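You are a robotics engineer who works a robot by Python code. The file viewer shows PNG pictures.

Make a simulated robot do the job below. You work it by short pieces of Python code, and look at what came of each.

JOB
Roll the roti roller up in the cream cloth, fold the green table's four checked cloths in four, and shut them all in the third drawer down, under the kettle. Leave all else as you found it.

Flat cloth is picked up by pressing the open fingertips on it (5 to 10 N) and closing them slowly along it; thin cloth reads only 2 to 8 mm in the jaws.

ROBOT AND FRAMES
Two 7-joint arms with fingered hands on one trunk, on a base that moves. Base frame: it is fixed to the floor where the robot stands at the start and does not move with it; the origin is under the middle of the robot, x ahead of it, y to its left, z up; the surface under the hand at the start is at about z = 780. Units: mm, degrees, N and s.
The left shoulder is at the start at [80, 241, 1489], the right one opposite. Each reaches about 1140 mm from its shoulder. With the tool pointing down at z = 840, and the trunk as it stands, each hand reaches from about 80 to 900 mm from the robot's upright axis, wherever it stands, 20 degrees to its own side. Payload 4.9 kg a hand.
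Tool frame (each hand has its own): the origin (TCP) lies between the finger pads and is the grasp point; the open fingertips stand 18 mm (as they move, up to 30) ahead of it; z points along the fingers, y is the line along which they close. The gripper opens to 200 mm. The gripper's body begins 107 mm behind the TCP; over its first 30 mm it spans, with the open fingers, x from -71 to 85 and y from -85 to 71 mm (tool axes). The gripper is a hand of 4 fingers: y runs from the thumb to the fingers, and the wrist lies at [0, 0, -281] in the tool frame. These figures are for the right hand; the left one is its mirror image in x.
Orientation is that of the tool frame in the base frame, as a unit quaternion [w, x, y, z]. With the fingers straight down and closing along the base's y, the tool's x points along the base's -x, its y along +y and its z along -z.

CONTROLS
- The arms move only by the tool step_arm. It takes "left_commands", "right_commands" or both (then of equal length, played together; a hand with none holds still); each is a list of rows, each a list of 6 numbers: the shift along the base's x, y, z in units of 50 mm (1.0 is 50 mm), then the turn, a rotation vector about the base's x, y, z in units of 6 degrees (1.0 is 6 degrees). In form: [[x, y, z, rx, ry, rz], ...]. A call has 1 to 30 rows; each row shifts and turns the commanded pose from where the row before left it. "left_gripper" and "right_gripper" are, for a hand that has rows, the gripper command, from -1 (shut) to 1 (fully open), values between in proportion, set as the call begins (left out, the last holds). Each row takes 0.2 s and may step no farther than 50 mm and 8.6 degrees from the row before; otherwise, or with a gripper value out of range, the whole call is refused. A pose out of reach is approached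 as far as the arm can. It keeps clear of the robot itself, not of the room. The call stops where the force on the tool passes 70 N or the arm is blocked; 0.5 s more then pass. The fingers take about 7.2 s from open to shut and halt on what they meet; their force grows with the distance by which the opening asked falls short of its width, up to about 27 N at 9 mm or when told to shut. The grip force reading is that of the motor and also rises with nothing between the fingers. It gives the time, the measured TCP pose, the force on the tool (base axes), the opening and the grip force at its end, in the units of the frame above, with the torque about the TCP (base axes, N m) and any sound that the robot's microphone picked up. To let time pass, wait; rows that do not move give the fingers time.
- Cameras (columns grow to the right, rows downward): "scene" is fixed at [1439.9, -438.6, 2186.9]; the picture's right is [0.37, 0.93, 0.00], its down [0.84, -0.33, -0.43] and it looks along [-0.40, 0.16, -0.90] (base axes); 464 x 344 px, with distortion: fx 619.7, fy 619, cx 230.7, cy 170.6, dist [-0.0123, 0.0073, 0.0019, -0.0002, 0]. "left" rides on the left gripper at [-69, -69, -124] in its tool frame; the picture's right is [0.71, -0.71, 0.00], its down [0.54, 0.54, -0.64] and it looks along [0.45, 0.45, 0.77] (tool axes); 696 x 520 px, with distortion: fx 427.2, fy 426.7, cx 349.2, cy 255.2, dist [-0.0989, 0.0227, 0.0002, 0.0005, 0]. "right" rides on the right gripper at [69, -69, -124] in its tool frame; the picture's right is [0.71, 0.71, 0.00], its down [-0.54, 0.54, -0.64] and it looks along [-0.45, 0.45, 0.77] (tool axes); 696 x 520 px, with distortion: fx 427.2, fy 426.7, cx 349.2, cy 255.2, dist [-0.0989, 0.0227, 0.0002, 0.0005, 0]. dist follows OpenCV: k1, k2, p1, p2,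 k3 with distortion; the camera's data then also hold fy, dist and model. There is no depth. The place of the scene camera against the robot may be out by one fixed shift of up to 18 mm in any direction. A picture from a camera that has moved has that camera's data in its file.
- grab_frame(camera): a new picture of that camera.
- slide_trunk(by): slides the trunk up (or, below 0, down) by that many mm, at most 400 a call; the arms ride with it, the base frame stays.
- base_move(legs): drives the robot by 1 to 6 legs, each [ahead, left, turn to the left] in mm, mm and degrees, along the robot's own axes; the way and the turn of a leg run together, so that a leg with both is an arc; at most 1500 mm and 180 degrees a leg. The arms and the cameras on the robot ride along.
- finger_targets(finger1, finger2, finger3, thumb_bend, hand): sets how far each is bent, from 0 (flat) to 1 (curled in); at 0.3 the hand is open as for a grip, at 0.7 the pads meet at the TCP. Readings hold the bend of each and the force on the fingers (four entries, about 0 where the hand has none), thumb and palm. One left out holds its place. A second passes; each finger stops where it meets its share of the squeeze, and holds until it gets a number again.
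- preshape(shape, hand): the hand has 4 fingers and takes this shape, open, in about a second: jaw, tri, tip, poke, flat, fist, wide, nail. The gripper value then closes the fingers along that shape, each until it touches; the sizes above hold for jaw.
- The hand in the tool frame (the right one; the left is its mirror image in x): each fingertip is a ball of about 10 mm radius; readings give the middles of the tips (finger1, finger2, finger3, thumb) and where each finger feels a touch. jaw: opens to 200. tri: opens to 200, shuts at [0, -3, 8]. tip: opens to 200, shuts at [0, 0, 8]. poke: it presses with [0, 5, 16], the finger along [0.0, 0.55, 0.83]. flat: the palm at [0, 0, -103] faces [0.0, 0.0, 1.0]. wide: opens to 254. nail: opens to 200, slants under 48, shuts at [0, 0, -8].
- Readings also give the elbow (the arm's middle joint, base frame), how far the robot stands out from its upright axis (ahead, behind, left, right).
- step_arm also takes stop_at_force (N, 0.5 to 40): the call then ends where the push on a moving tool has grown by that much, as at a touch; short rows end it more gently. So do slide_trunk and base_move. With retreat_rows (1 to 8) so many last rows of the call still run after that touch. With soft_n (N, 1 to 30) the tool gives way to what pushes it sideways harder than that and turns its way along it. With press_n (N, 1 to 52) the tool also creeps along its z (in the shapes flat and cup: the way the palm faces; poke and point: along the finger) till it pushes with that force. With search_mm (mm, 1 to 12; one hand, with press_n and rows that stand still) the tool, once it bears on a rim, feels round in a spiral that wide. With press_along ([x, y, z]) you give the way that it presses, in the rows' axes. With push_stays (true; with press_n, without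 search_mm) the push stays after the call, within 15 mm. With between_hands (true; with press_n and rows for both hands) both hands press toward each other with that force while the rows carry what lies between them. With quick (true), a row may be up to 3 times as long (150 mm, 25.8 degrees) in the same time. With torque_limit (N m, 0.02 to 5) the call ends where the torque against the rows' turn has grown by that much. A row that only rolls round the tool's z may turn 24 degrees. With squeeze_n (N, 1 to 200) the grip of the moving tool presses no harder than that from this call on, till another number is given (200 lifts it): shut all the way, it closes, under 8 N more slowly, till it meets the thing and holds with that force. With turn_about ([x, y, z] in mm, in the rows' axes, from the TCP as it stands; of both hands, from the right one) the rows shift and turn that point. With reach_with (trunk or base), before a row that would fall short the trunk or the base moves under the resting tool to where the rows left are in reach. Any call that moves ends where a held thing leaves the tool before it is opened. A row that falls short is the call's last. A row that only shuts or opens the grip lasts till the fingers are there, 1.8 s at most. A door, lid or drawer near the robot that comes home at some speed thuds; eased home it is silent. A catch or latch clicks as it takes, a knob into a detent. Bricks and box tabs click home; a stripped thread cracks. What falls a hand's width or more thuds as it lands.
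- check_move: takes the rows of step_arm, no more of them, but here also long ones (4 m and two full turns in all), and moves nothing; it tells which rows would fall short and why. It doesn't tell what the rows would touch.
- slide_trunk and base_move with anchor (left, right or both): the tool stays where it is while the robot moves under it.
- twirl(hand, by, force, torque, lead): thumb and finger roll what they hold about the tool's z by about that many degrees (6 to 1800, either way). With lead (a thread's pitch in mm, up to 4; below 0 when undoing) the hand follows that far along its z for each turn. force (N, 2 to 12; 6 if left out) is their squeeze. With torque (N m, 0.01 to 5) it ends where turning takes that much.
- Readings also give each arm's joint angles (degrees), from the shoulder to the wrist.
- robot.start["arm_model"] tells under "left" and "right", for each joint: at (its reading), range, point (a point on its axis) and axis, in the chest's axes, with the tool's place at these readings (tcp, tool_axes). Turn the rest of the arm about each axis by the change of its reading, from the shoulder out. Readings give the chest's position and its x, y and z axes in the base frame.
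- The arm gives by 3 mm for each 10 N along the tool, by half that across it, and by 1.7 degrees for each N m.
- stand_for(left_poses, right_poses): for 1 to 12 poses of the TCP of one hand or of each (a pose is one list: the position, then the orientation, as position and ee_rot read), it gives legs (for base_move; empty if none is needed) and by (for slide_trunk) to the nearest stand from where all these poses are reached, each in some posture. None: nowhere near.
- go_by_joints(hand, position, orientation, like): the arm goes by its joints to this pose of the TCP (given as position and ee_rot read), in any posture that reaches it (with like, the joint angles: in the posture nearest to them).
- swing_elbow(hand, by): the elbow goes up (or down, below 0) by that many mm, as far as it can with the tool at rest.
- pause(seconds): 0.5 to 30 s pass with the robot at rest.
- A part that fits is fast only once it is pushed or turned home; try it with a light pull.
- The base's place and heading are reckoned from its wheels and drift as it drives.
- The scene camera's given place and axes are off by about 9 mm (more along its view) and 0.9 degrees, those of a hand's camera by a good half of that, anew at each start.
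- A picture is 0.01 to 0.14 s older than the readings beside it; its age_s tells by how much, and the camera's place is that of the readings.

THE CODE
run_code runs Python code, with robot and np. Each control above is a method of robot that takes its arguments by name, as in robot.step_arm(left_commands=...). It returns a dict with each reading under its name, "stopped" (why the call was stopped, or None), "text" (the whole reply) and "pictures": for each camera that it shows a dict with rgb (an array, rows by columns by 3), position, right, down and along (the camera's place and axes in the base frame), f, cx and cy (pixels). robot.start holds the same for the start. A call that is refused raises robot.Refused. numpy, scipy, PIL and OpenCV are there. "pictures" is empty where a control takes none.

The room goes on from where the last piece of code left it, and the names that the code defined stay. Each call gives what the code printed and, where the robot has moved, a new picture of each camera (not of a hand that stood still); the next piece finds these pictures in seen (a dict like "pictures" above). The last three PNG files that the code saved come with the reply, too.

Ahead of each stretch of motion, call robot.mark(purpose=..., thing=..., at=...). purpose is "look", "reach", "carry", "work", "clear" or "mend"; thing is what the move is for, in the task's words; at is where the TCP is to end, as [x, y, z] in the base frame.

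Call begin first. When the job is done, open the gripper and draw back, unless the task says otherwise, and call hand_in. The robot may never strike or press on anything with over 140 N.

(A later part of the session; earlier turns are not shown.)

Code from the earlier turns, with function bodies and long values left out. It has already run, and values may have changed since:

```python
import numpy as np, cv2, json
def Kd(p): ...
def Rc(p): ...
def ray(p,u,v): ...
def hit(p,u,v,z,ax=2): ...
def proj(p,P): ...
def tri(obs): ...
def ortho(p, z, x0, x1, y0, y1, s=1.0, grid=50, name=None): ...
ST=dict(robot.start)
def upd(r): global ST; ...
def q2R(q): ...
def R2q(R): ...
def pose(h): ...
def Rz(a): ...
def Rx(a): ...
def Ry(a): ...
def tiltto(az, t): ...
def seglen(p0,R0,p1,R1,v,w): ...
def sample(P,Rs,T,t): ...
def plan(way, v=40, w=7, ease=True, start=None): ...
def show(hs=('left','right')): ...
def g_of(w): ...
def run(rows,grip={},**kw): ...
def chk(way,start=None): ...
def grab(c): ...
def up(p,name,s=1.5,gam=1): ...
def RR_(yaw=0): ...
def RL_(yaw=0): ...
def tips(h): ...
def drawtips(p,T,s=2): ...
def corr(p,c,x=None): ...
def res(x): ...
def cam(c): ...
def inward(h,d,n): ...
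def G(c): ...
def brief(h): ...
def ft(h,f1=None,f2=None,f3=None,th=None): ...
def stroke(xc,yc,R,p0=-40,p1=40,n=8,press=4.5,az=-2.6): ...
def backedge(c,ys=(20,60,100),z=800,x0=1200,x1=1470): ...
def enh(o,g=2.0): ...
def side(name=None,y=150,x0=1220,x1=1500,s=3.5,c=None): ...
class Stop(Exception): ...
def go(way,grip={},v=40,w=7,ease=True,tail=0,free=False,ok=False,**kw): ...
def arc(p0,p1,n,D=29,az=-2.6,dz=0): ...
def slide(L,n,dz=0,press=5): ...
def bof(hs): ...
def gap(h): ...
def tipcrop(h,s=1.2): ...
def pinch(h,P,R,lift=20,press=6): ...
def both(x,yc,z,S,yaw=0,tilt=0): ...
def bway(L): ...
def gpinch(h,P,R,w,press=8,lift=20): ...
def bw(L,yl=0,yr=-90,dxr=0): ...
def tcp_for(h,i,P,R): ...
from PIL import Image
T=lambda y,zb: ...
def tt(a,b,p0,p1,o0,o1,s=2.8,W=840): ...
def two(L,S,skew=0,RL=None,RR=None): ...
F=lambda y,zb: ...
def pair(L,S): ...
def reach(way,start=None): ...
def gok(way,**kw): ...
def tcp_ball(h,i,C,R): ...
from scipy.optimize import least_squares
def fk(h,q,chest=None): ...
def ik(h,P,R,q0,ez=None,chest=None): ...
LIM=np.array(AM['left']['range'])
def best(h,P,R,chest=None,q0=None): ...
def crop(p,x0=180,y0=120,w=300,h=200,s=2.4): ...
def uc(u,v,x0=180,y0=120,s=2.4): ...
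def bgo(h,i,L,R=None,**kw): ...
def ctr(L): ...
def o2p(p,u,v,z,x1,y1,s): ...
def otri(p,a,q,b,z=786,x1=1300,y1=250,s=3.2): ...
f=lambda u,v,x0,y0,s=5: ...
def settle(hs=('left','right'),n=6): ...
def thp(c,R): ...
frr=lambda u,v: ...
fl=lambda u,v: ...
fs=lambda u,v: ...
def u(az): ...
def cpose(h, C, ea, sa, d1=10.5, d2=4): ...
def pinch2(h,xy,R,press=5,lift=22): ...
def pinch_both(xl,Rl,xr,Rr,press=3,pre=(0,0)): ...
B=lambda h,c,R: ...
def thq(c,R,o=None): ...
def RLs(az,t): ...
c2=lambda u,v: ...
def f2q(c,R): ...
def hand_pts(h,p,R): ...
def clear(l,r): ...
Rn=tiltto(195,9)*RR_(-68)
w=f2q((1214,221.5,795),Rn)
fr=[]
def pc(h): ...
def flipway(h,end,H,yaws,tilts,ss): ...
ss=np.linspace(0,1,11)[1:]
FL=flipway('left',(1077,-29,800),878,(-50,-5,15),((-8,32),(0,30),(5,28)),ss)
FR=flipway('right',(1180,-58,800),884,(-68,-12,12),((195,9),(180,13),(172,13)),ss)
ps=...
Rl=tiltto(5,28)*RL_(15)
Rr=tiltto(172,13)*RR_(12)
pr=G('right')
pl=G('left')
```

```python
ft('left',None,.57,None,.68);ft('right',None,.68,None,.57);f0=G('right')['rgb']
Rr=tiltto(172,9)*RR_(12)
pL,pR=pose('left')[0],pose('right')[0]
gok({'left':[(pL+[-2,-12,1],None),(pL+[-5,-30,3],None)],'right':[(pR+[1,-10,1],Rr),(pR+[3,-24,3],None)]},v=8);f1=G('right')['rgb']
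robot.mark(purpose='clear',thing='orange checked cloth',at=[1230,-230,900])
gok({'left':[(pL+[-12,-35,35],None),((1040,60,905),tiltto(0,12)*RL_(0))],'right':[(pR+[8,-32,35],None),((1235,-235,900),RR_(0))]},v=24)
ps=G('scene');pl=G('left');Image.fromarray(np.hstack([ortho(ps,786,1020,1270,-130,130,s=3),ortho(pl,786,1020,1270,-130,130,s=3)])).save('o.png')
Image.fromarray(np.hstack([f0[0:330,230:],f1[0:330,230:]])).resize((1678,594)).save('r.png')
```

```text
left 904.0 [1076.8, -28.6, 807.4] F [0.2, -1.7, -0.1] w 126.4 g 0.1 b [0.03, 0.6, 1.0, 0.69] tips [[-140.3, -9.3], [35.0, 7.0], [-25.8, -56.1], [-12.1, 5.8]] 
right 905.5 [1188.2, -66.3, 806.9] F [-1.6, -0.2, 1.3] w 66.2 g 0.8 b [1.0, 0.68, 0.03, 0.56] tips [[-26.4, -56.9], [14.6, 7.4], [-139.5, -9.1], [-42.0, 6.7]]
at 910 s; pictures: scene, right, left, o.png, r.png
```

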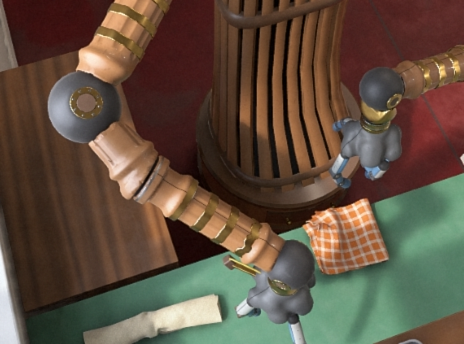

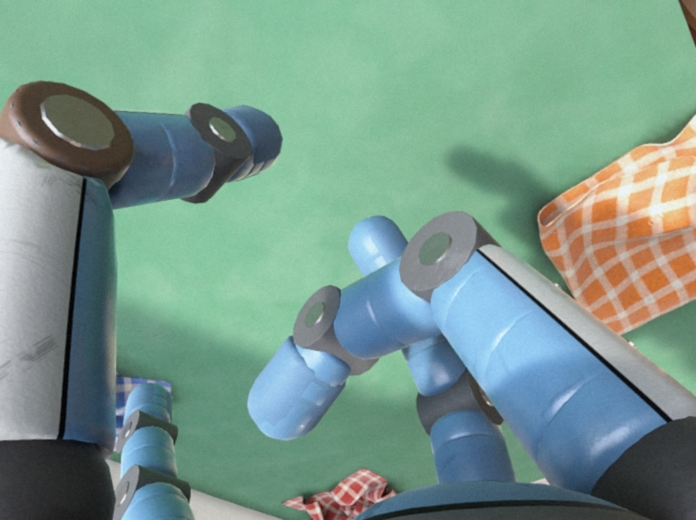

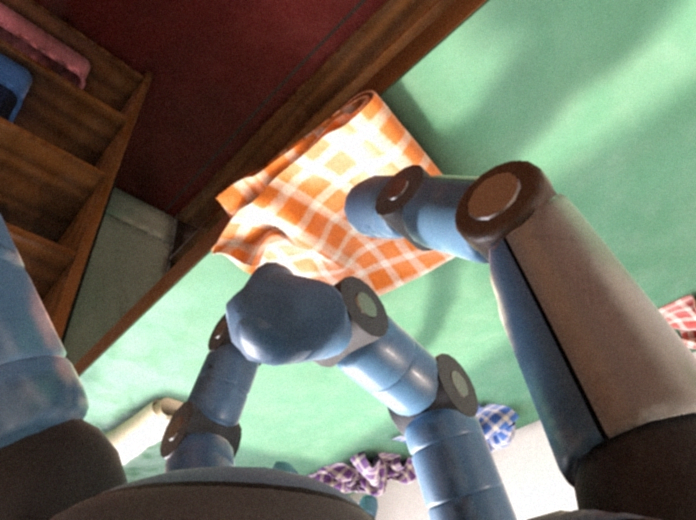

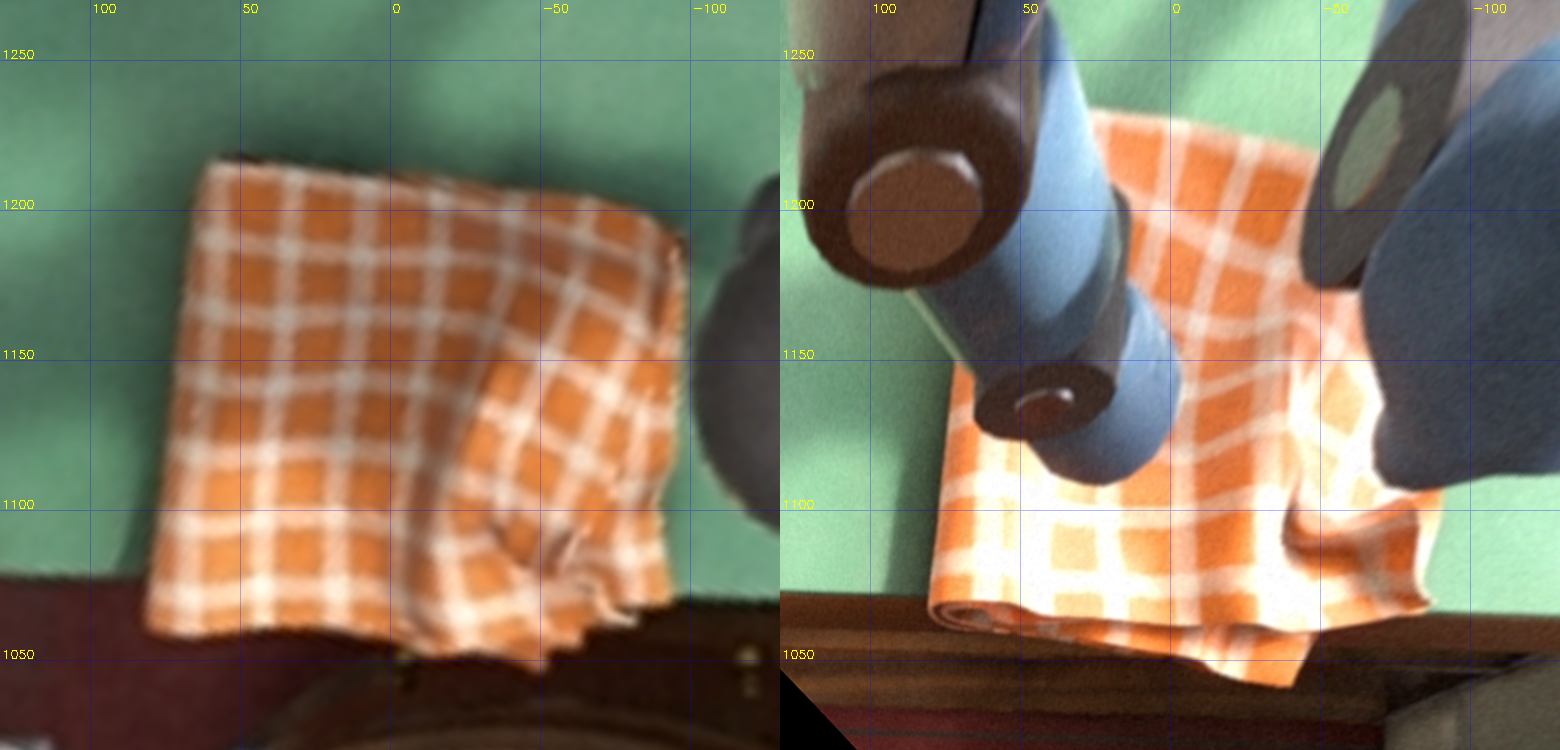

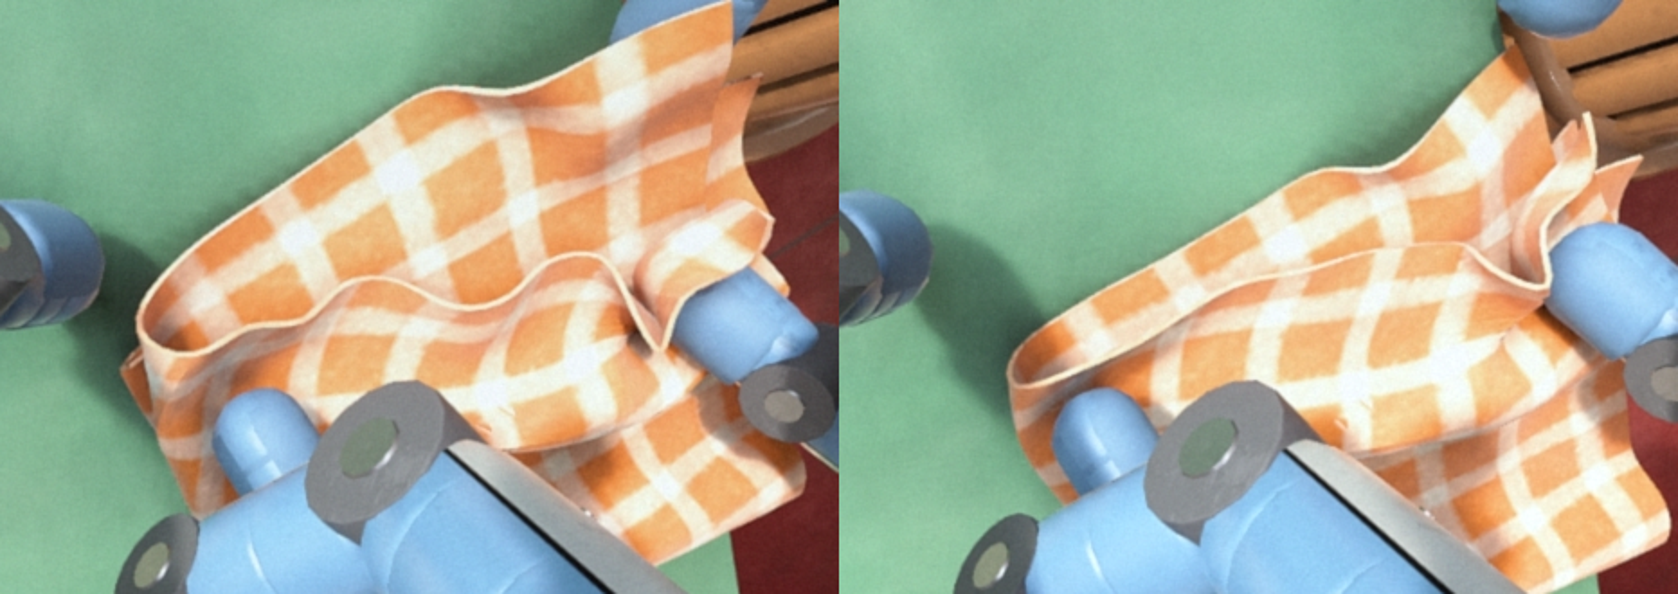

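```python
robot.mark(purpose='reach',thing='orange checked cloth',at=[1075,-35,790])
ft('left',None,.52,None,.625)
THo=np.array([0,-27,6.3]);R1=RLs(-20,42)
gok({'left':[thq((1025,15,830),RLs(-35,28)),thq((1028,-15,765),R1)]},v=22,w=7);brief('left');print(tips('left').round(1))
pB=G('left');Image.fromarray(crop(pB,150,90,400,260,s=2.6)).save('l.png')
```

```text
left 911.4 [1040.1, 60.5, 905.1] F [0.3, -2.0, -0.5] w 129.2 g 0.1 b [0.03, 0.52, 1.0, 0.62] tips [[-140.3, -9.3], [55.2, 7.7], [-25.8, -56.1], [-29.6, 8.2]] 
left 914.3 [1042.2, -21.3, 787.9] F [1.5, 0.2, -0.7] w 129.2 g 0.1 b [0.03, 0.52, 1.0, 0.62] tips [[-140.3, -9.3], [55.2, 7.7], [-25.8, -56.1], [-30.0, 9.8]] 
[[ 988.5 -151.   795.3]
 [1085.6  -36.8  819.3]
 [ 998.1  -32.6  829.6]
 [1027.7  -15.5  760.5]]
at 914 s; pictures: scene, left, l.png
```

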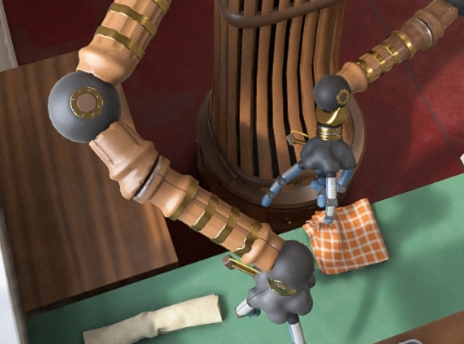

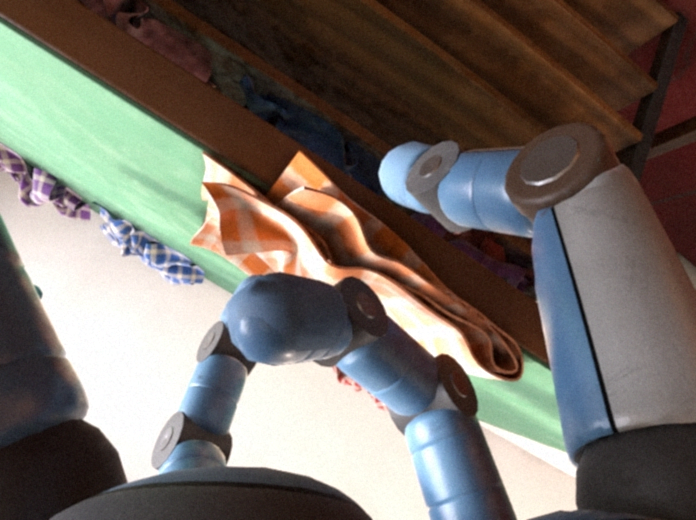

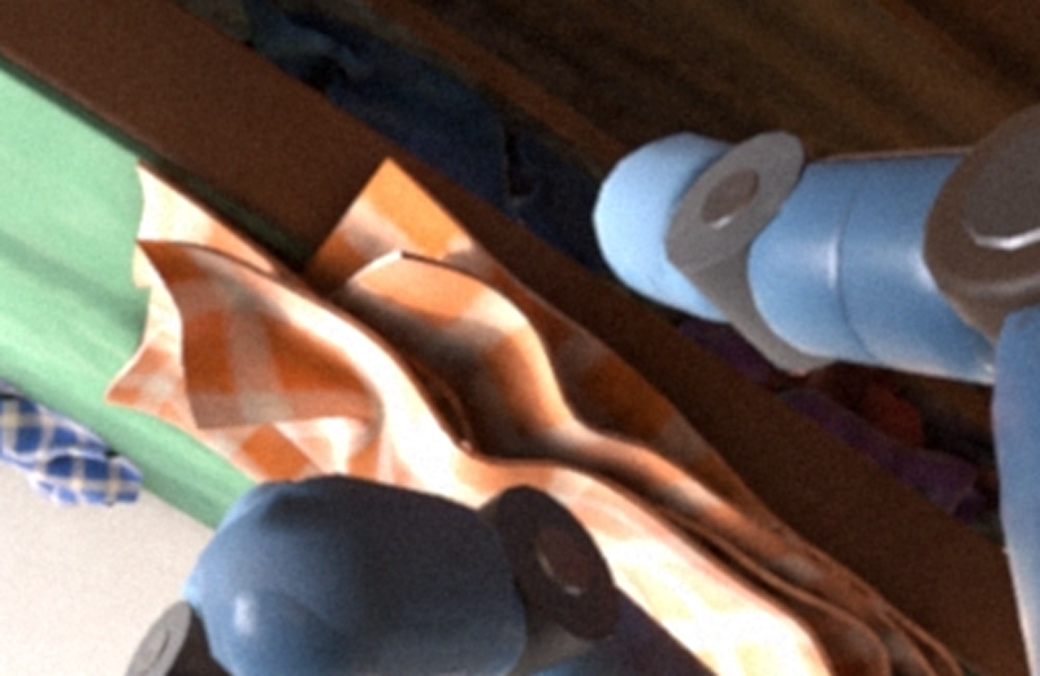

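```python
THo=np.array([0,-29,8.5]);fr=[]
gok({'left':[thq((1038,-19,750),R1),thq((1059,-25,750),R1),thq((1060,-26,768),R1),thq((1060,-26,781),R1),thq((1062,-27,788),RLs(-20,36))]},v=9,w=5);brief('left');fr.append(crop(G('left'),200,90))
ft('left',None,.68,None,.625);upd(robot.pause(seconds=1.5));brief('left');fr.append(crop(G('left'),200,90))
gok({'left':[thq((1066,-28,793),RLs(-20,22)),thq((1068,-29,796),RLs(-20,6))]},v=8,w=5);brief('left');print(tips('left').round(1));fr.append(crop(G('left'),200,90))
Image.fromarray(np.vstack([np.hstack(fr[:2]),np.hstack([fr[2],fr[2]*0])])).save('l.png')
```

```text
left 917.0 [1079.4, -32.7, 811.7] F [1.1, -0.7, -0.7] w 129.2 g 0.0 b [0.03, 0.52, 1.0, 0.62] tips [[-140.3, -9.3], [55.2, 7.7], [-25.8, -56.1], [-30.0, 9.8]] 
left 918.3 [1079.4, -33.1, 811.7] F [0.9, -0.5, -1.0] w 129.2 g 0.0 b [0.03, 0.58, 1.0, 0.62] tips [[-140.3, -9.3], [35.7, 13.8], [-25.8, -56.1], [-30.0, 9.8]] 
left 919.8 [1079.4, -33.1, 811.7] F [1.0, -0.6, -0.7] w 128.5 g 0.0 b [0.03, 0.68, 1.0, 0.62] tips [[-140.3, -9.3], [15.6, 8.5], [-25.8, -56.1], [-26.7, 4.9]] 
left 921.8 [1094.8, -38.0, 807.7] F [-0.2, -0.4, -1.0] w 128.2 g 0.1 b [0.03, 0.68, 1.0, 0.62] tips [[-140.3, -9.3], [15.6, 8.5], [-25.8, -56.1], [-26.7, 4.9]] 
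[[1045.9 -169.5  816.5]
 [1110.   -44.   800.8]
 [1080.8  -60.5  863.4]
 [1070.3  -29.   800.2]]
at 922 s; pictures: scene, left, l.png
```

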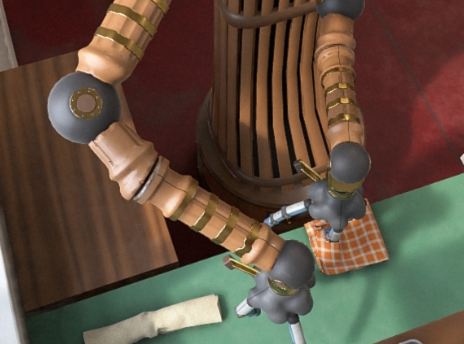

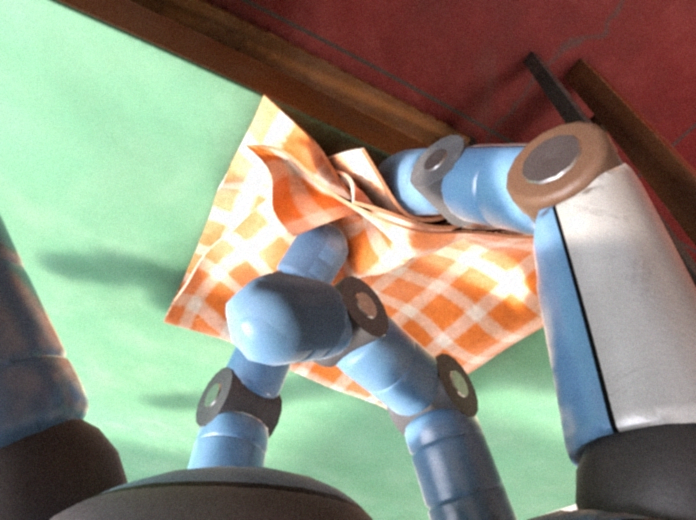

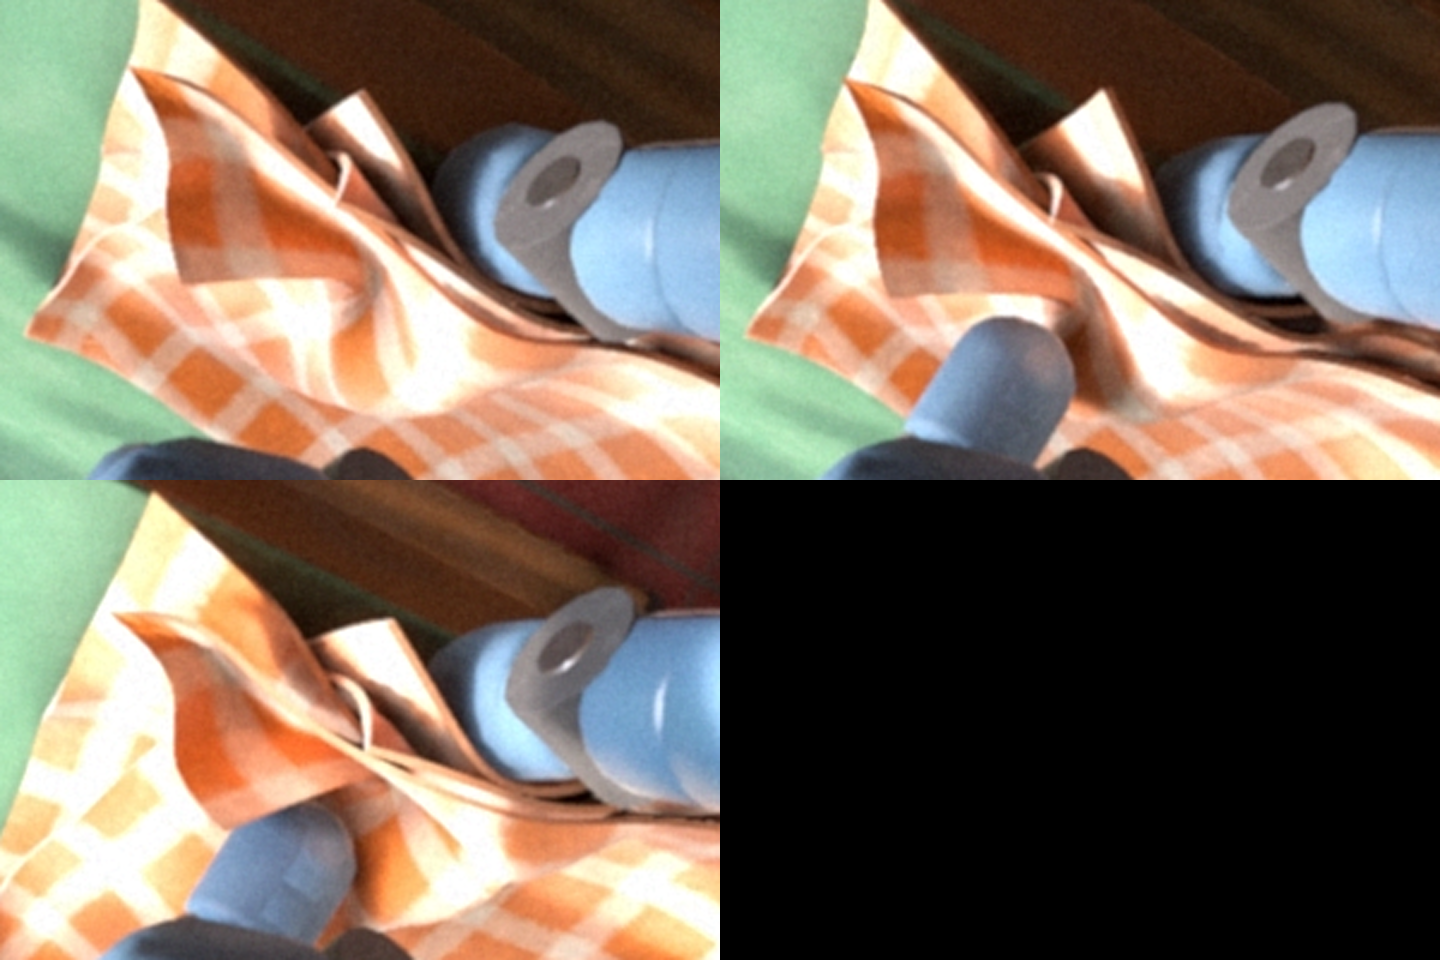

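```python
fr=[]
gok({'left':[(pose('left')[0]+[-2,1,-4.5],None)]},v=5);brief('left')
ft('left',None,.68,None,.68);fr.append(crop(G('left'),200,90))
ft('left',None,.77,None,.77);fr.append(crop(G('left'),200,90));print(gap('left'))
robot.mark(purpose='carry',thing='orange checked cloth',at=[1115,-15,870])
c=pc('left');gok({'left':ctr([(c+[8,8,35],RLs(-5,6)),(c+[22,22,75],RLs(15,4))])},v=14,w=6);print(gap('left'));fr.append(crop(G('left'),200,90))
Image.fromarray(np.vstack([np.hstack(fr[:2]),np.hstack([fr[2],fr[2]*0])])).save('l.png')
ps=G('scene');Image.fromarray(cv2.resize(ps['rgb'][150:300,270:420],None,fx=6,fy=6,interpolation=cv2.INTER_CUBIC)).save('s.png');Image.fromarray(G('right')['rgb']).save('r.png')
```

```text
left 922.6 [1092.4, -37.4, 803.5] F [-0.3, -0.4, -0.4] w 128.2 g 0.1 b [0.03, 0.68, 1.0, 0.62] tips [[-140.3, -9.3], [15.6, 8.5], [-25.8, -56.1], [-26.7, 4.9]] 
left 923.6 [1092.4, -37.2, 803.5] F [-0.3, -0.4, -0.3] w 126.4 g 0.0 b [0.03, 0.68, 1.0, 0.69] tips [[-140.3, -9.3], [15.6, 8.5], [-25.8, -56.1], [-12.4, 7.0]] 
left 924.6 [1092.5, -37.2, 803.8] F [-0.2, -0.8, 1.4] w 125.6 g 0.0 b [0.03, 0.68, 1.0, 0.7] tips [[-140.3, -9.3], [15.6, 8.5], [-25.8, -56.1], [-7.0, 4.8]] 
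22.90873195966988
21.73131381210073
at 927 s; pictures: scene, left, l.png, s.png, r.png
```

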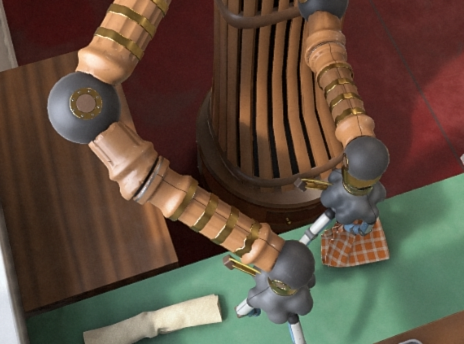

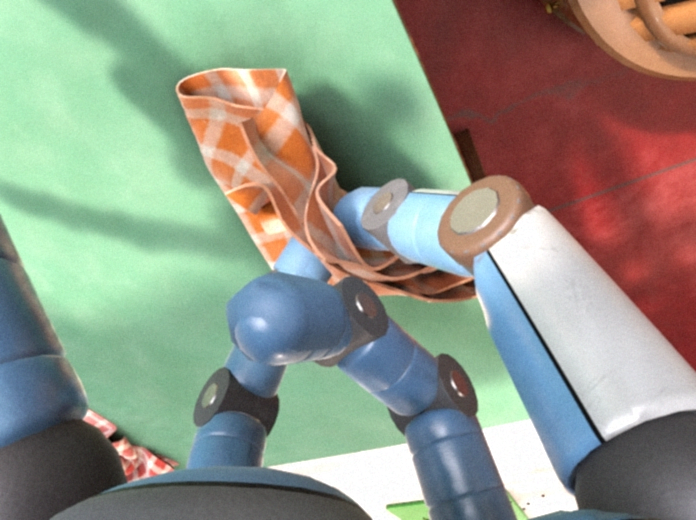

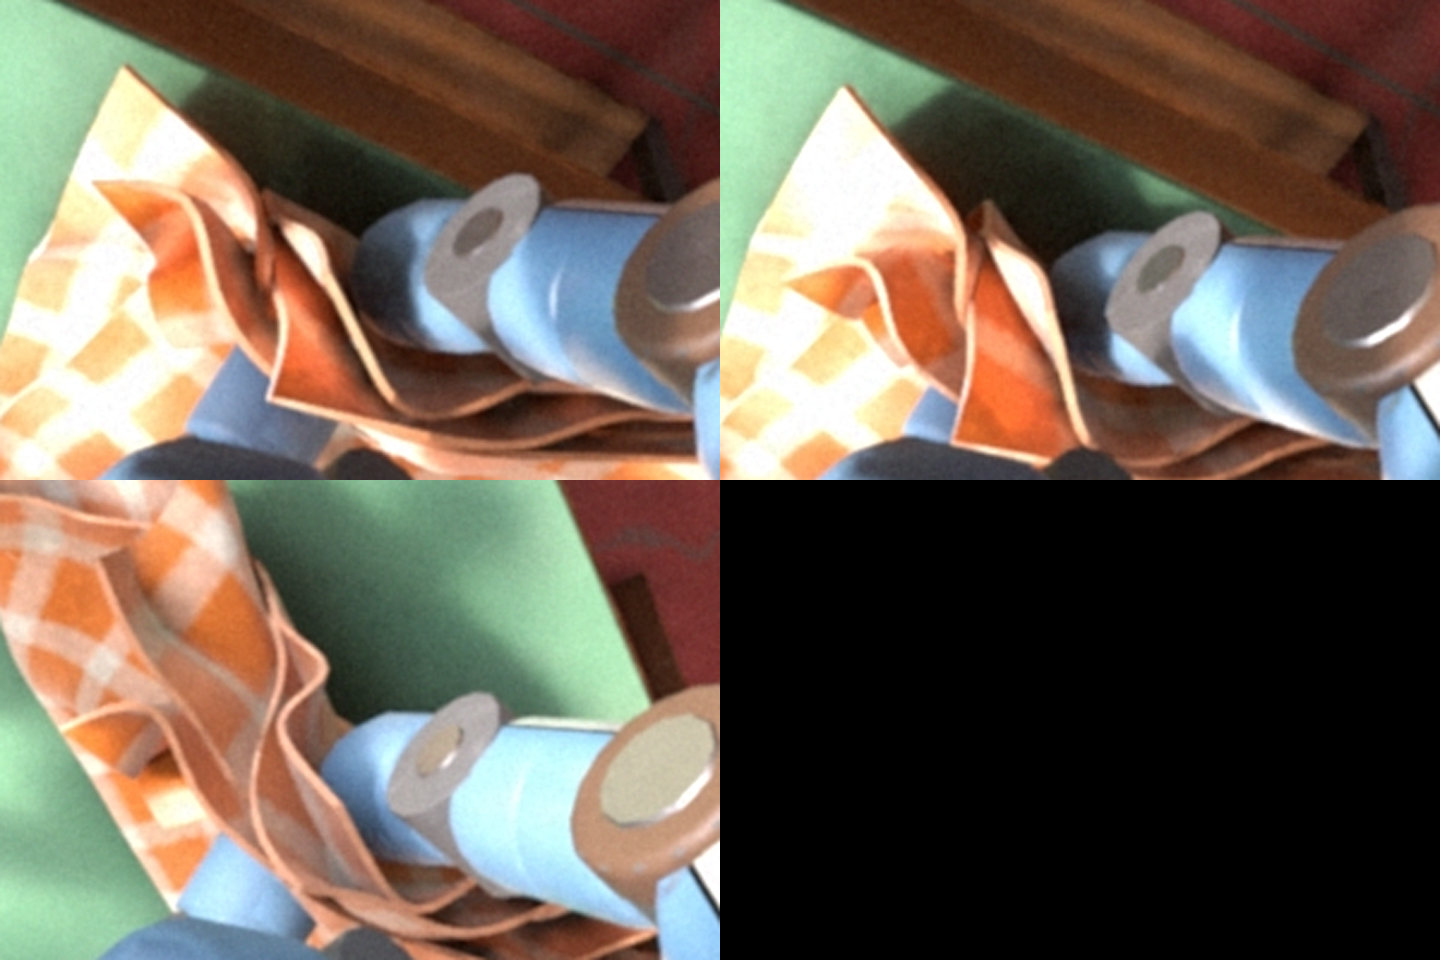

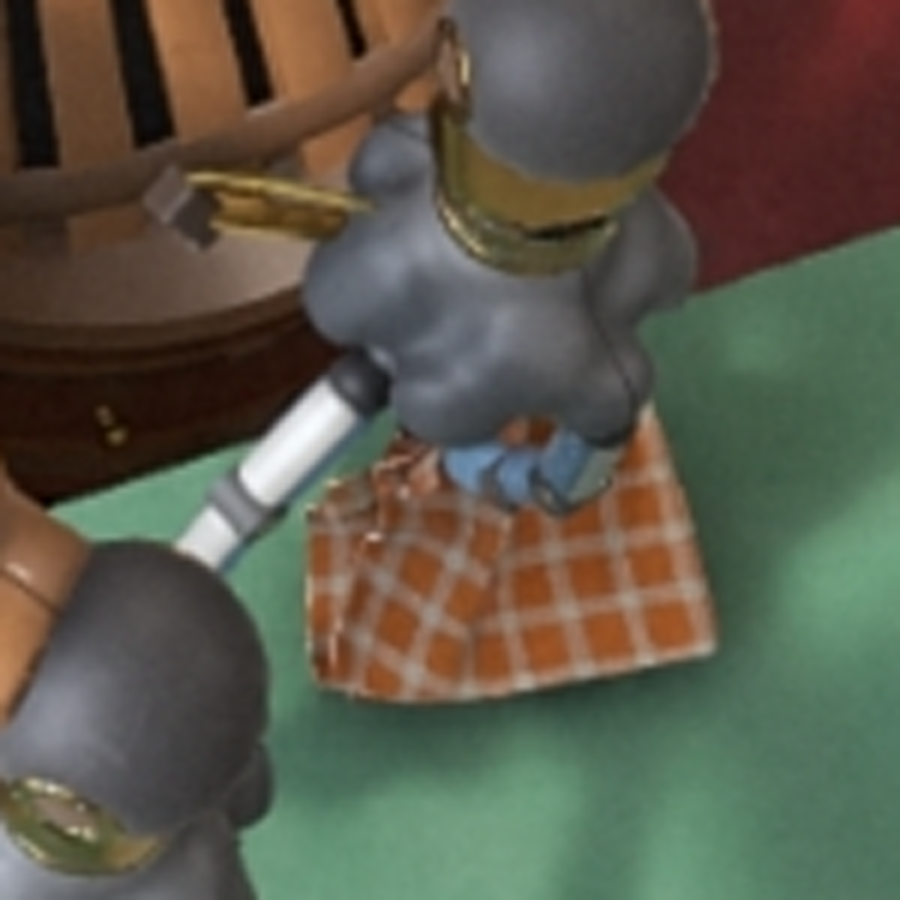

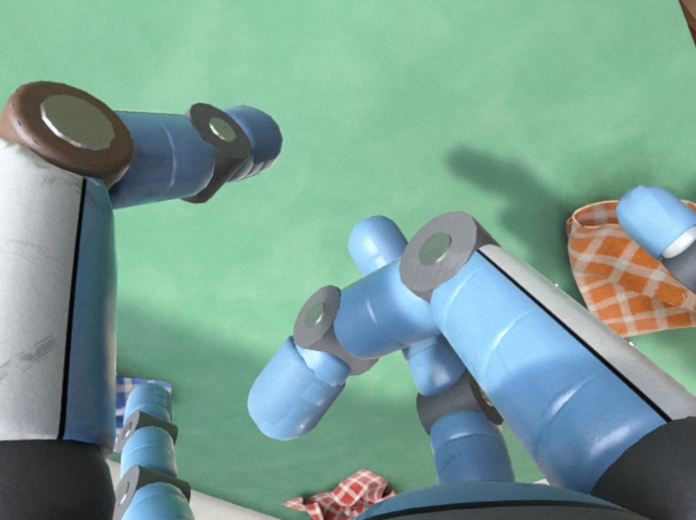

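```python
robot.mark(purpose='carry',thing='orange checked cloth',at=[1110,430,975])
Rh=RLs(30,4)
gok({'left':ctr([((1150,15,935),RLs(25,4)),((1165,70,982),Rh),((1120,330,982),Rh),((1100,425,980),Rh)])},v=28,w=6);print(gap('left'))
pl=G('left');Image.fromarray(ortho(pl,755,950,1350,250,700,s=2)).save('o.png')
gok({'right':[((1230,-20,930),RR_(20))]},v=35);pr=G('right');Image.fromarray(pr['rgb']).save('r.png')
```

```text
left hand would fall short: row 4, 5 (row 4: joint 1 at its end (1 is at the shoulder); short by 27.0 mm and 0.0 degrees; another posture of the arm reaches the last pose; with reach_with the robot looks for a place from which the rows are in reach)
left fingertips at the last pose, as now bent (base frame): [[1166.0, 301.0, 996.0], [1110.0, 430.0, 979.0], [1106.0, 398.0, 1043.0], [1092.0, 420.0, 980.0]]
Traceback (most recent call last):
  File "code270", line 3, in <module>
    gok({'left':ctr([((1150,15,935),RLs(25,4)),((1165,70,982),Rh),((1120,330,982),Rh),((1100,425,980),Rh)])},v=28,w=6);print(gap('left'))
    ~~~^^^^^^^^^^^^^^^^^^^^^^^^^^^^^^^^^^^^^^^^^^^^^^^^^^^^^^^^^^^^^^^^^^^^^^^^^^^^^^^^^^^^^^^^^^^^^^^^^^^^^^^^^^^^^^^
  File "code191", line 8, in gok
    if not reach(way): raise Stop('out of reach')
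                       ^^^^^^^^^^^^^^^^^^^^^^^^^^
Stop: out of reach
at 927 s; pictures: scene
```

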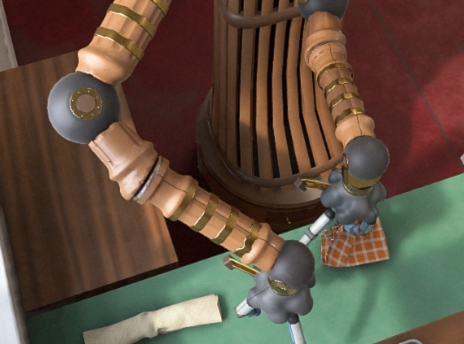

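```python
gok({'left':ctr([((1150,15,935),RLs(25,4)),((1160,90,982),Rh),((1150,180,982),Rh)])},v=28,w=6);print(gap('left'))
pA=G('left')
r=upd(robot.base_move(legs=[[-50,230,0]]));print(r['stopped'],ST['robot x, y, heading']);brief('left')
pl=G('left');pr=G('right');Image.fromarray(np.hstack([ortho(pA,755,950,1350,250,700,s=1.8),ortho(pl,755,950,1350,250,700,s=1.8)])).save('o.png')
```

```text
21.913009834342702
None [516.9, 343.9, 0.0]
left 932.2 [1095.1, 408.3, 988.0] F [0.1, -1.5, -1.4] w 125.6 g 0.1 b [0.03, 0.68, 1.0, 0.7] tips [[-140.3, -9.3], [14.7, 7.1], [-25.8, -56.1], [-7.0, 4.8]]
at 933 s; pictures: scene, right, left, o.png
```

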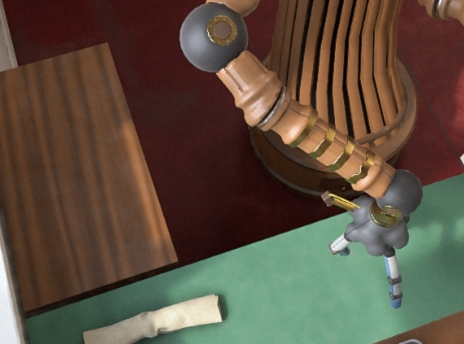

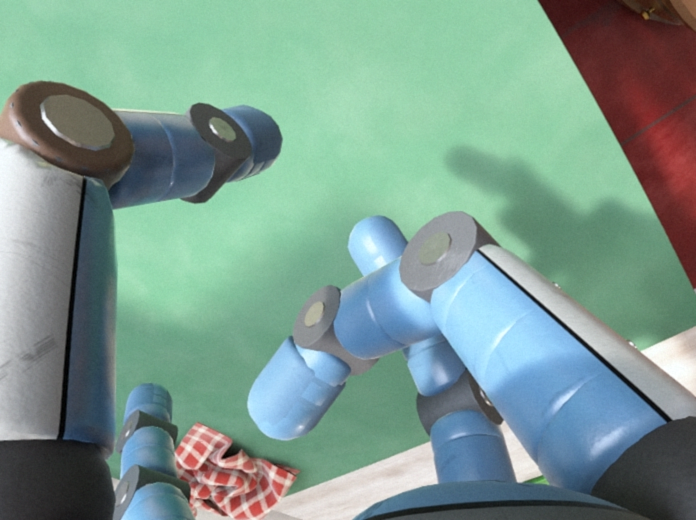

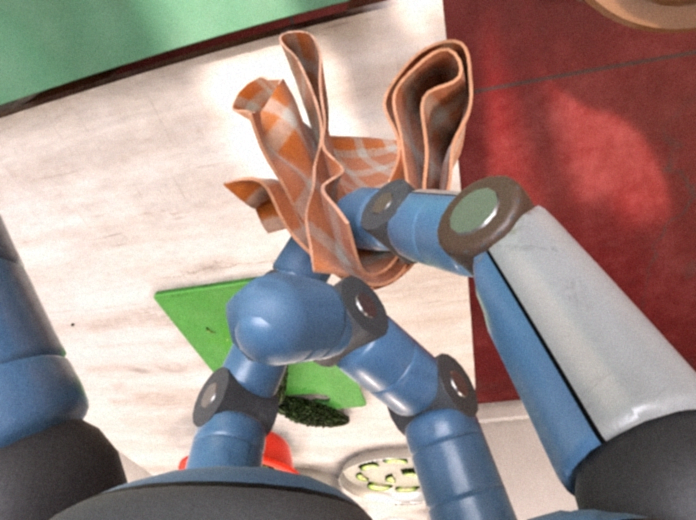

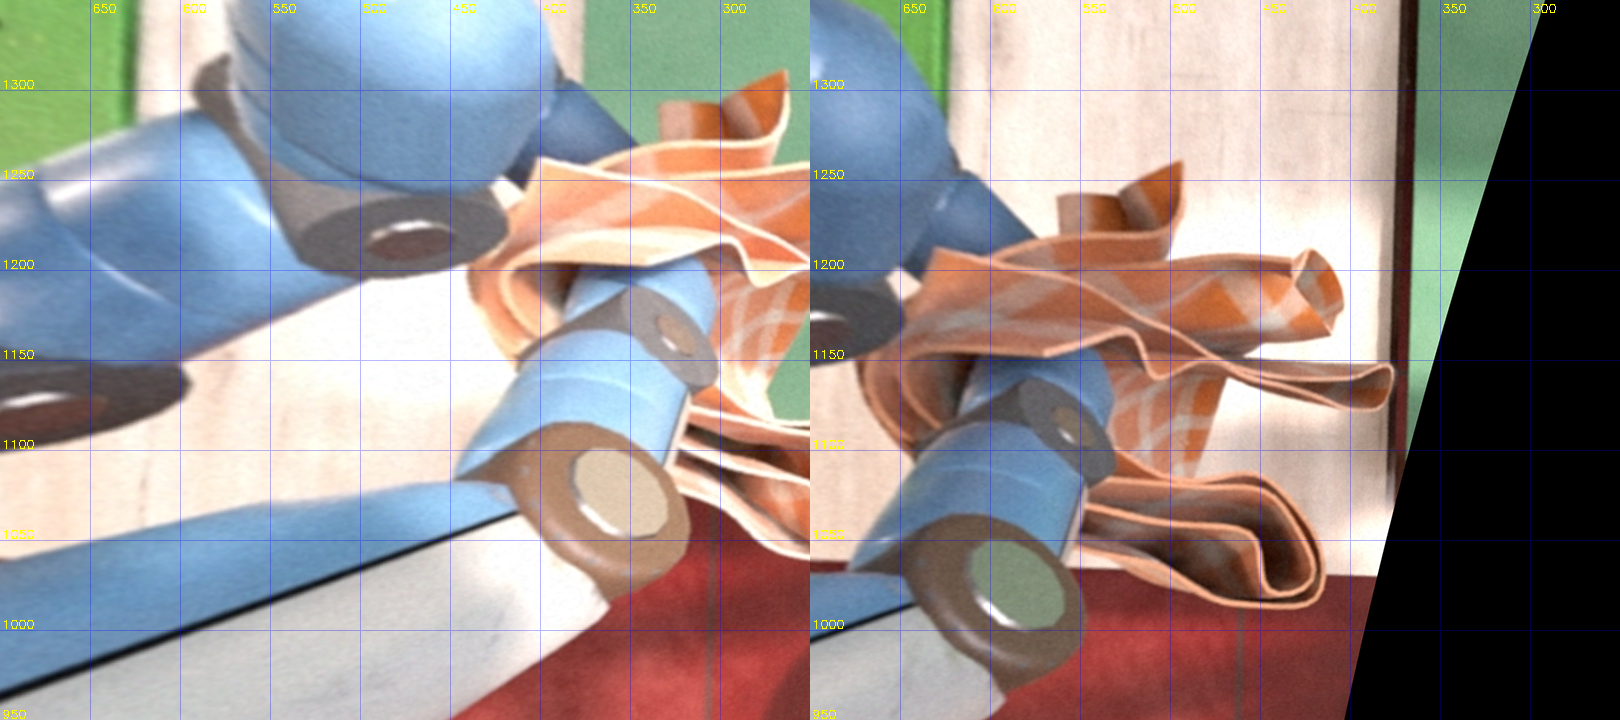

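```python
robot.mark(purpose='carry',thing='orange checked cloth',at=[1052,518,785])
print(ST['left_joint angles'])
Rh=RL_(-165)
W={'left':ctr([((1156,407,950),Rh),((1150,413,920),Rh),((1130,435,890),Rh),((1098,469,852),Rh)])}
gok(W,v=18,w=7);brief('left');print(gap('left'),ST['left_joint angles'])
pl2=G('left');pr=G('right');Image.fromarray(pr['rgb']).save('r.png')
```

```text
[99.9, -50.9, -92.6, 113.4, -53.7, -102.5, 3.0]
left hand would fall short: row 2, 3, 4 (row 2: joint 1 at its end (1 is at the shoulder); short by 9.0 mm and 6.0 degrees; another posture of the arm reaches the last pose; with reach_with the robot looks for a place from which the rows are in reach)
left fingertips at the last pose, as now bent (base frame): [[1232.0, 428.0, 868.0], [1103.0, 479.0, 850.0], [1122.0, 458.0, 915.0], [1095.0, 459.0, 853.0]]
Traceback (most recent call last):
  File "code272", line 5, in <module>
    gok(W,v=18,w=7);brief('left');print(gap('left'),ST['left_joint angles'])
    ~~~^^^^^^^^^^^^
  File "code191", line 8, in gok
    if not reach(way): raise Stop('out of reach')
                       ^^^^^^^^^^^^^^^^^^^^^^^^^^
Stop: out of reach
at 934 s; pictures: scene
```

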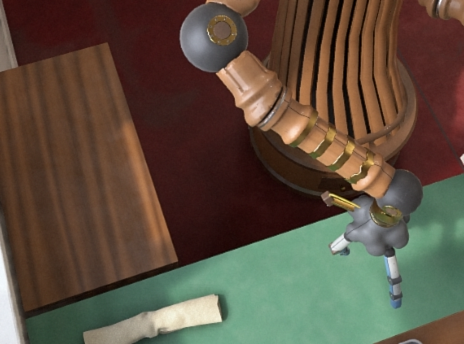

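```python
q=np.array(ST['left_joint angles']);p0,R0=pose('left');p_,R_,pts=fk('left',q);print(pts.round(),ST['left_elbow'],ST['chest position'])
def ik2(h,P,R,q0,j,val,chest=None):
    f=lambda q:list(fk(h,q,chest)[0]-P)+list(200*(fk(h,q,chest)[1]*R.inv()).as_rotvec())+[q[j]-val]
    s=least_squares(f,np.array(q0,float));return s.x,fk(h,s.x,chest)[2][3],np.abs(s.fun).max()
x=q
for v in range(-40,90,15):
    x,e,err=ik2('left',p_,R_,x,1,v);print(v,x.round(),e.round(),round(err,1))
```

```text
[[ 598.  585. 1567.]
 [ 598.  585. 1457.]
 [ 616.  483. 1373.]
 [ 699.  249. 1177.]
 [ 833.  280. 1191.]
 [1073.  403. 1270.]
 [1077.  404. 1200.]] [700.0, 249.0, 1177.0] [524.5, 340.6, 1457.1]
-40 [ 102.  -40. -102.  113.  -44. -111.   11.] [ 699.  306. 1120.] 0.0
-25 [ 114.  -25. -124.  113.  -27. -122.   27.] [ 714.  407. 1062.] 0.0
-10 [ 159.  -16. -180.  114.   -3. -126.   49.] [ 750.  527. 1038.] 5.9
5 [ 159.  -15. -180.  114.   -3. -126.   49.] [ 745.  528. 1037.] 20.3
20 [ 159.  -15. -180.  115.   -3. -125.   49.] [ 741.  530. 1035.] 34.7
35 [ 159.  -14. -180.  116.   -3. -125.   49.] [ 737.  532. 1033.] 49.0
50 [ 159.  -13. -180.  116.   -3. -124.   49.] [ 732.  533. 1032.] 63.4
65 [ 159.  -13. -180.  117.   -3. -123.   49.] [ 728.  535. 1030.] 77.7
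80 [ 159.  -12. -180.  118.   -3. -123.   49.] [ 723.  537. 1029.] 92.0
at 934 s; pictures: none, as the robot has not moved
```

```python
C0=np.array(ST['chest position'])
P=ctr([((1156,407,950),RL_(-165)),((1098,469,852),RL_(-175)),((1050,520,778),RL_(-200))])
for d in ((0,0,0),(0,100,0),(0,160,0),(40,130,-60),(0,130,-100)):
    print(d,[(b[0].tolist(),b[1],(b[2]-C0-d).round().tolist()) for b in (best('left',p,R,C0+d) for p,R in P[::2])])
for d in ((0,0,0),):
    print([best('left',p,R,C0+d,q0=[70,80,-125,120,55,-70,140])[:3] for p,R in P])
x=best('left',*P[0],C0,q0=[70,80,-125,120,55,-70,140])[0]
for s in np.linspace(0,1,9):
    p,R,pts=fk('left',q+(x-q)*s);print(p.round(),R.apply([0,0,1]).round(2),pts[3].round())
```

```text
(0, 0, 0) [([111.0, -53.0, -96.0, 98.0, -54.0, -100.0, 51.0], -4, [242.0, -77.0, -265.0]), ([93.0, -21.0, -83.0, 103.0, -21.0, -99.0, 96.0], 14, [122.0, 90.0, -419.0])]
(0, 100, 0) [([107.0, -54.0, -100.0, 91.0, -54.0, -98.0, 63.0], 0, [220.0, -94.0, -256.0]), ([91.0, -35.0, -80.0, 99.0, -34.0, -92.0, 96.0], 16, [120.0, -4.0, -371.0])]
(0, 160, 0) [([106.0, -55.0, -103.0, 85.0, -54.0, -97.0, 70.0], 1, [216.0, -101.0, -249.0]), ([90.0, -37.0, -83.0, 95.0, -37.0, -90.0, 102.0], 17, [114.0, -21.0, -360.0])]
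(40, 130, -60) [([101.0, -58.0, -100.0, 99.0, -59.0, -103.0, 62.0], 6, [186.0, -124.0, -232.0]), ([84.0, -41.0, -76.0, 109.0, -40.0, -96.0, 94.0], 19, [82.0, -46.0, -342.0])]
(0, 130, -100) [([107.0, -62.0, -104.0, 94.0, -62.0, -104.0, 61.0], 0, [228.0, -128.0, -199.0]), ([92.0, -44.0, -84.0, 108.0, -44.0, -99.0, 91.0], 15, [128.0, -61.0, -324.0])]
[(array([ 32.,  68., -98.,  98.,  67., -86., 143.]), 29, array([ 969.,  771., 1285.])), (array([  46.,   53., -102.,  102.,   51.,  -88.,  146.]), 26, array([ 870.,  809., 1178.])), (array([  68.,   28., -101.,  103.,   27.,  -96.,  148.]), 19, array([ 712.,  755., 1057.]))]
[1091.  410.  990.] [ 0.1  0.  -1. ] [ 699.  249. 1177.]
[1085.  389.  924.] [ 0.1  0.  -1. ] [ 646.  321. 1097.]
[1074.  379.  869.] [ 0.2  0.  -1. ] [ 619.  417. 1041.]
[1065.  383.  827.] [ 0.2 -0.  -1. ] [ 624.  523. 1013.]
[1063.  398.  804.] [ 0.2 -0.1 -1. ] [ 661.  626. 1014.]
[1073.  417.  804.] [ 0.1 -0.1 -1. ] [ 726.  709. 1045.]
[1095.  430.  829.] [ 0.1 -0.1 -1. ] [ 808.  764. 1103.]
[1126.  428.  880.] [ 0. -0. -1.] [ 894.  784. 1185.]
[1156.  403.  956.] [-0.  0. -1.] [ 970.  769. 1284.]
at 934 s; pictures: none, as the robot has not moved
```

```python
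P,R=ctr([((1150,415,990),RL_(-165))])[0]
try:
    r=upd(robot.go_by_joints(hand='left',position=[float(v) for v in P],orientation=[float(v) for v in R2q(R)],like=[34,70,-98,100,68,-86,143]));print(r['stopped'],ST['left_joint angles']);brief('left');print(gap('left'))
except robot.Refused as e: print('refused',e)
Image.fromarray(G('left')['rgb']).save('l.png')
```

```text
refused it found no way there; nothing moved
at 935 s; pictures: scene, l.png
```

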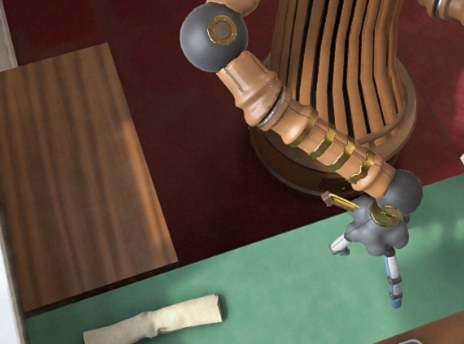

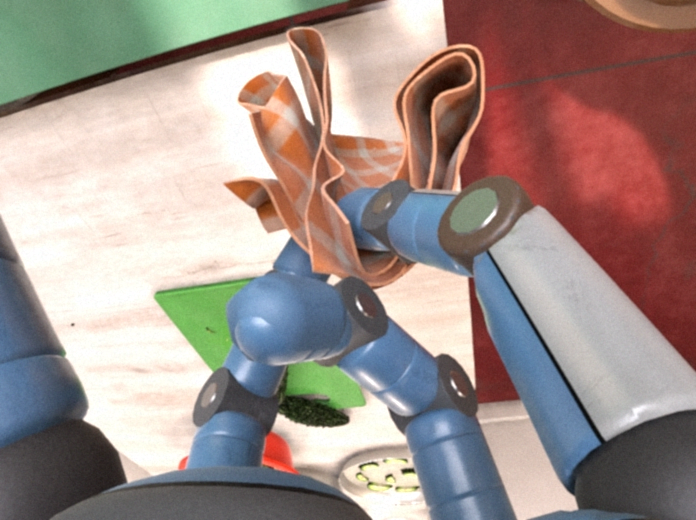

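```python
for d in ((60,-100,0),(110,-130,0),(80,-130,100),(40,-150,150),(0,-150,200)):
    x=q.copy();out=[]
    for v in (-55,-40,-25,-10,5,20,40,60):
        x,e,err=ik2('left',p_,R_,x,1,v,C0+d);out.append((v,int(x[0]),int(x[2]),int(x[3]),int(x[5]),round(err)))
    print(d,out)
```

```text
(60, -100, 0) [(-55, 100, -80, 126, -99, 0), (-40, 98, -88, 126, -112, 0), (-25, 100, -98, 126, -122, 0), (-10, 122, -130, 126, -128, 0), (5, 168, -180, 126, -129, 11), (20, 168, -180, 127, -128, 25), (40, 168, -180, 128, -127, 45), (60, 168, -180, 129, -126, 64)]
(110, -130, 0) [(-55, 97, -74, 134, -100, 0), (-40, 93, -79, 134, -113, 0), (-25, 89, -84, 134, -122, 0), (-10, 87, -90, 134, -129, 0), (5, 75, -85, 134, -131, 0), (20, 75, -93, 134, -127, 0), (40, 70, -100, 134, -116, 0), (60, 64, -106, 134, -99, 0)]
(80, -130, 100) [(-55, 100, -66, 121, -87, 0), (-40, 92, -71, 121, -99, 0), (-25, 83, -74, 121, -108, 0), (-10, 66, -68, 121, -113, 0), (5, -7, 0, 121, -115, 8), (20, -7, 0, 120, -116, 22), (40, -7, 0, 120, -117, 41), (60, -6, 0, 119, -118, 60)]
(40, -150, 150) [(-55, 108, -65, 111, -80, 0), (-40, 100, -72, 111, -92, 0), (-25, 93, -78, 111, -101, 0), (-10, 85, -82, 111, -106, 0), (5, 91, -99, 111, -107, 0), (20, 79, -99, 111, -104, 0), (40, 70, -107, 111, -94, 0), (60, 60, -116, 111, -79, 0)]
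(0, -150, 200) [(-55, 115, -66, 100, -73, 0), (-40, 108, -75, 100, -85, 0), (-25, 103, -85, 100, -93, 0), (-10, 107, -103, 100, -99, 0), (5, 176, -180, 100, -99, 8), (20, 176, -180, 101, -99, 22), (40, 176, -180, 102, -98, 41), (60, 178, -182, 103, -97, 60)]
at 935 s; pictures: none, as the robot has not moved
```

```python
q2=best('left',P,R,C0,q0=[34,70,-98,100,68,-86,143])[0];print(q2)
def seg(a,b): return np.array([fk('left',a+(b-a)*s)[0] for s in np.linspace(0,1,13)])
res=[]
for t in (20,28,36):
  for dz in (0,30):
    Pm=np.array([1090,425,995+dz]);Rm=tiltto(-18,t)*RL_(-140)
    for v in (5,12):
        x,e,err=ik2('left',Pm,Rm,(q+q2)/2,1,v)
        m=((LIM[:,1]-LIM[:,0])/2-np.abs(x-LIM.mean(1))).min()
        print(t,dz,v,x.round(),round(err),round(m),seg(q,x)[:,2].min().round(),seg(x,q2)[:,2].min().round())
```

```text
[ 33.  73. -98. 102.  71. -86. 146.]
20 0 5 [ -18.    6.    0.  126.   -0. -111.   68.] 1 4 812.0 995.0
20 0 12 [  42.   12.  -65.  126.    9. -111.   80.] 0 4 890.0 989.0
20 30 5 [ -18.    8.    0.  128.   -0. -116.   68.] 3 -1 821.0 999.0
20 30 12 [  27.   12.  -49.  128.    8. -115.   78.] 0 0 875.0 999.0
28 0 5 [  70.    5.  -91.  130.    3. -102.   73.] 0 13 949.0 928.0
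28 0 12 [  68.   12.  -93.  130.    8. -101.   81.] 0 14 947.0 931.0
28 30 5 [  38.    5.  -59.  132.    3. -106.   73.] 0 9 902.0 995.0
28 30 12 [  56.   12.  -80.  132.    8. -106.   81.] 0 9 931.0 968.0
36 0 5 [ 162.    6. -180.  132.   -0.  -91.   68.] 1 -55 990.0 749.0
36 0 12 [  97.   12. -121.  132.    4.  -90.   80.] 0 10 990.0 866.0
36 30 5 [ 111.    5. -131.  135.    2.  -96.   72.] 0 -4 990.0 846.0
36 30 12 [  84.   12. -109.  135.    5.  -95.   81.] 0 12 982.0 906.0
at 935 s; pictures: none, as the robot has not moved
```

```python
Pm=np.array([1090,425,997.]);Rm=tiltto(-18,28)*RL_(-140)
try:
    r=upd(robot.go_by_joints(hand='left',position=[float(v) for v in Pm],orientation=[float(v) for v in R2q(Rm)],like=[68,13,-93,130,8,-101,81]));print(r['stopped'],ST['left_joint angles'],ST['left_elbow'])
    if ST['left_joint angles'][1]>3:
        r=upd(robot.swing_elbow(hand='left',by=170));print(r['stopped'],ST['left_joint angles'],ST['left_elbow'])
        gok({'left':ctr([((1156,407,955),RL_(-165))])},v=18,w=6);print(ST['left_joint angles'],gap('left'))
except robot.Refused as e: print('refused',e)
Image.fromarray(G('right')['rgb']).save('r.png')
```

```text
refused it found no way there; nothing moved
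at 935 s; pictures: scene, r.png
```

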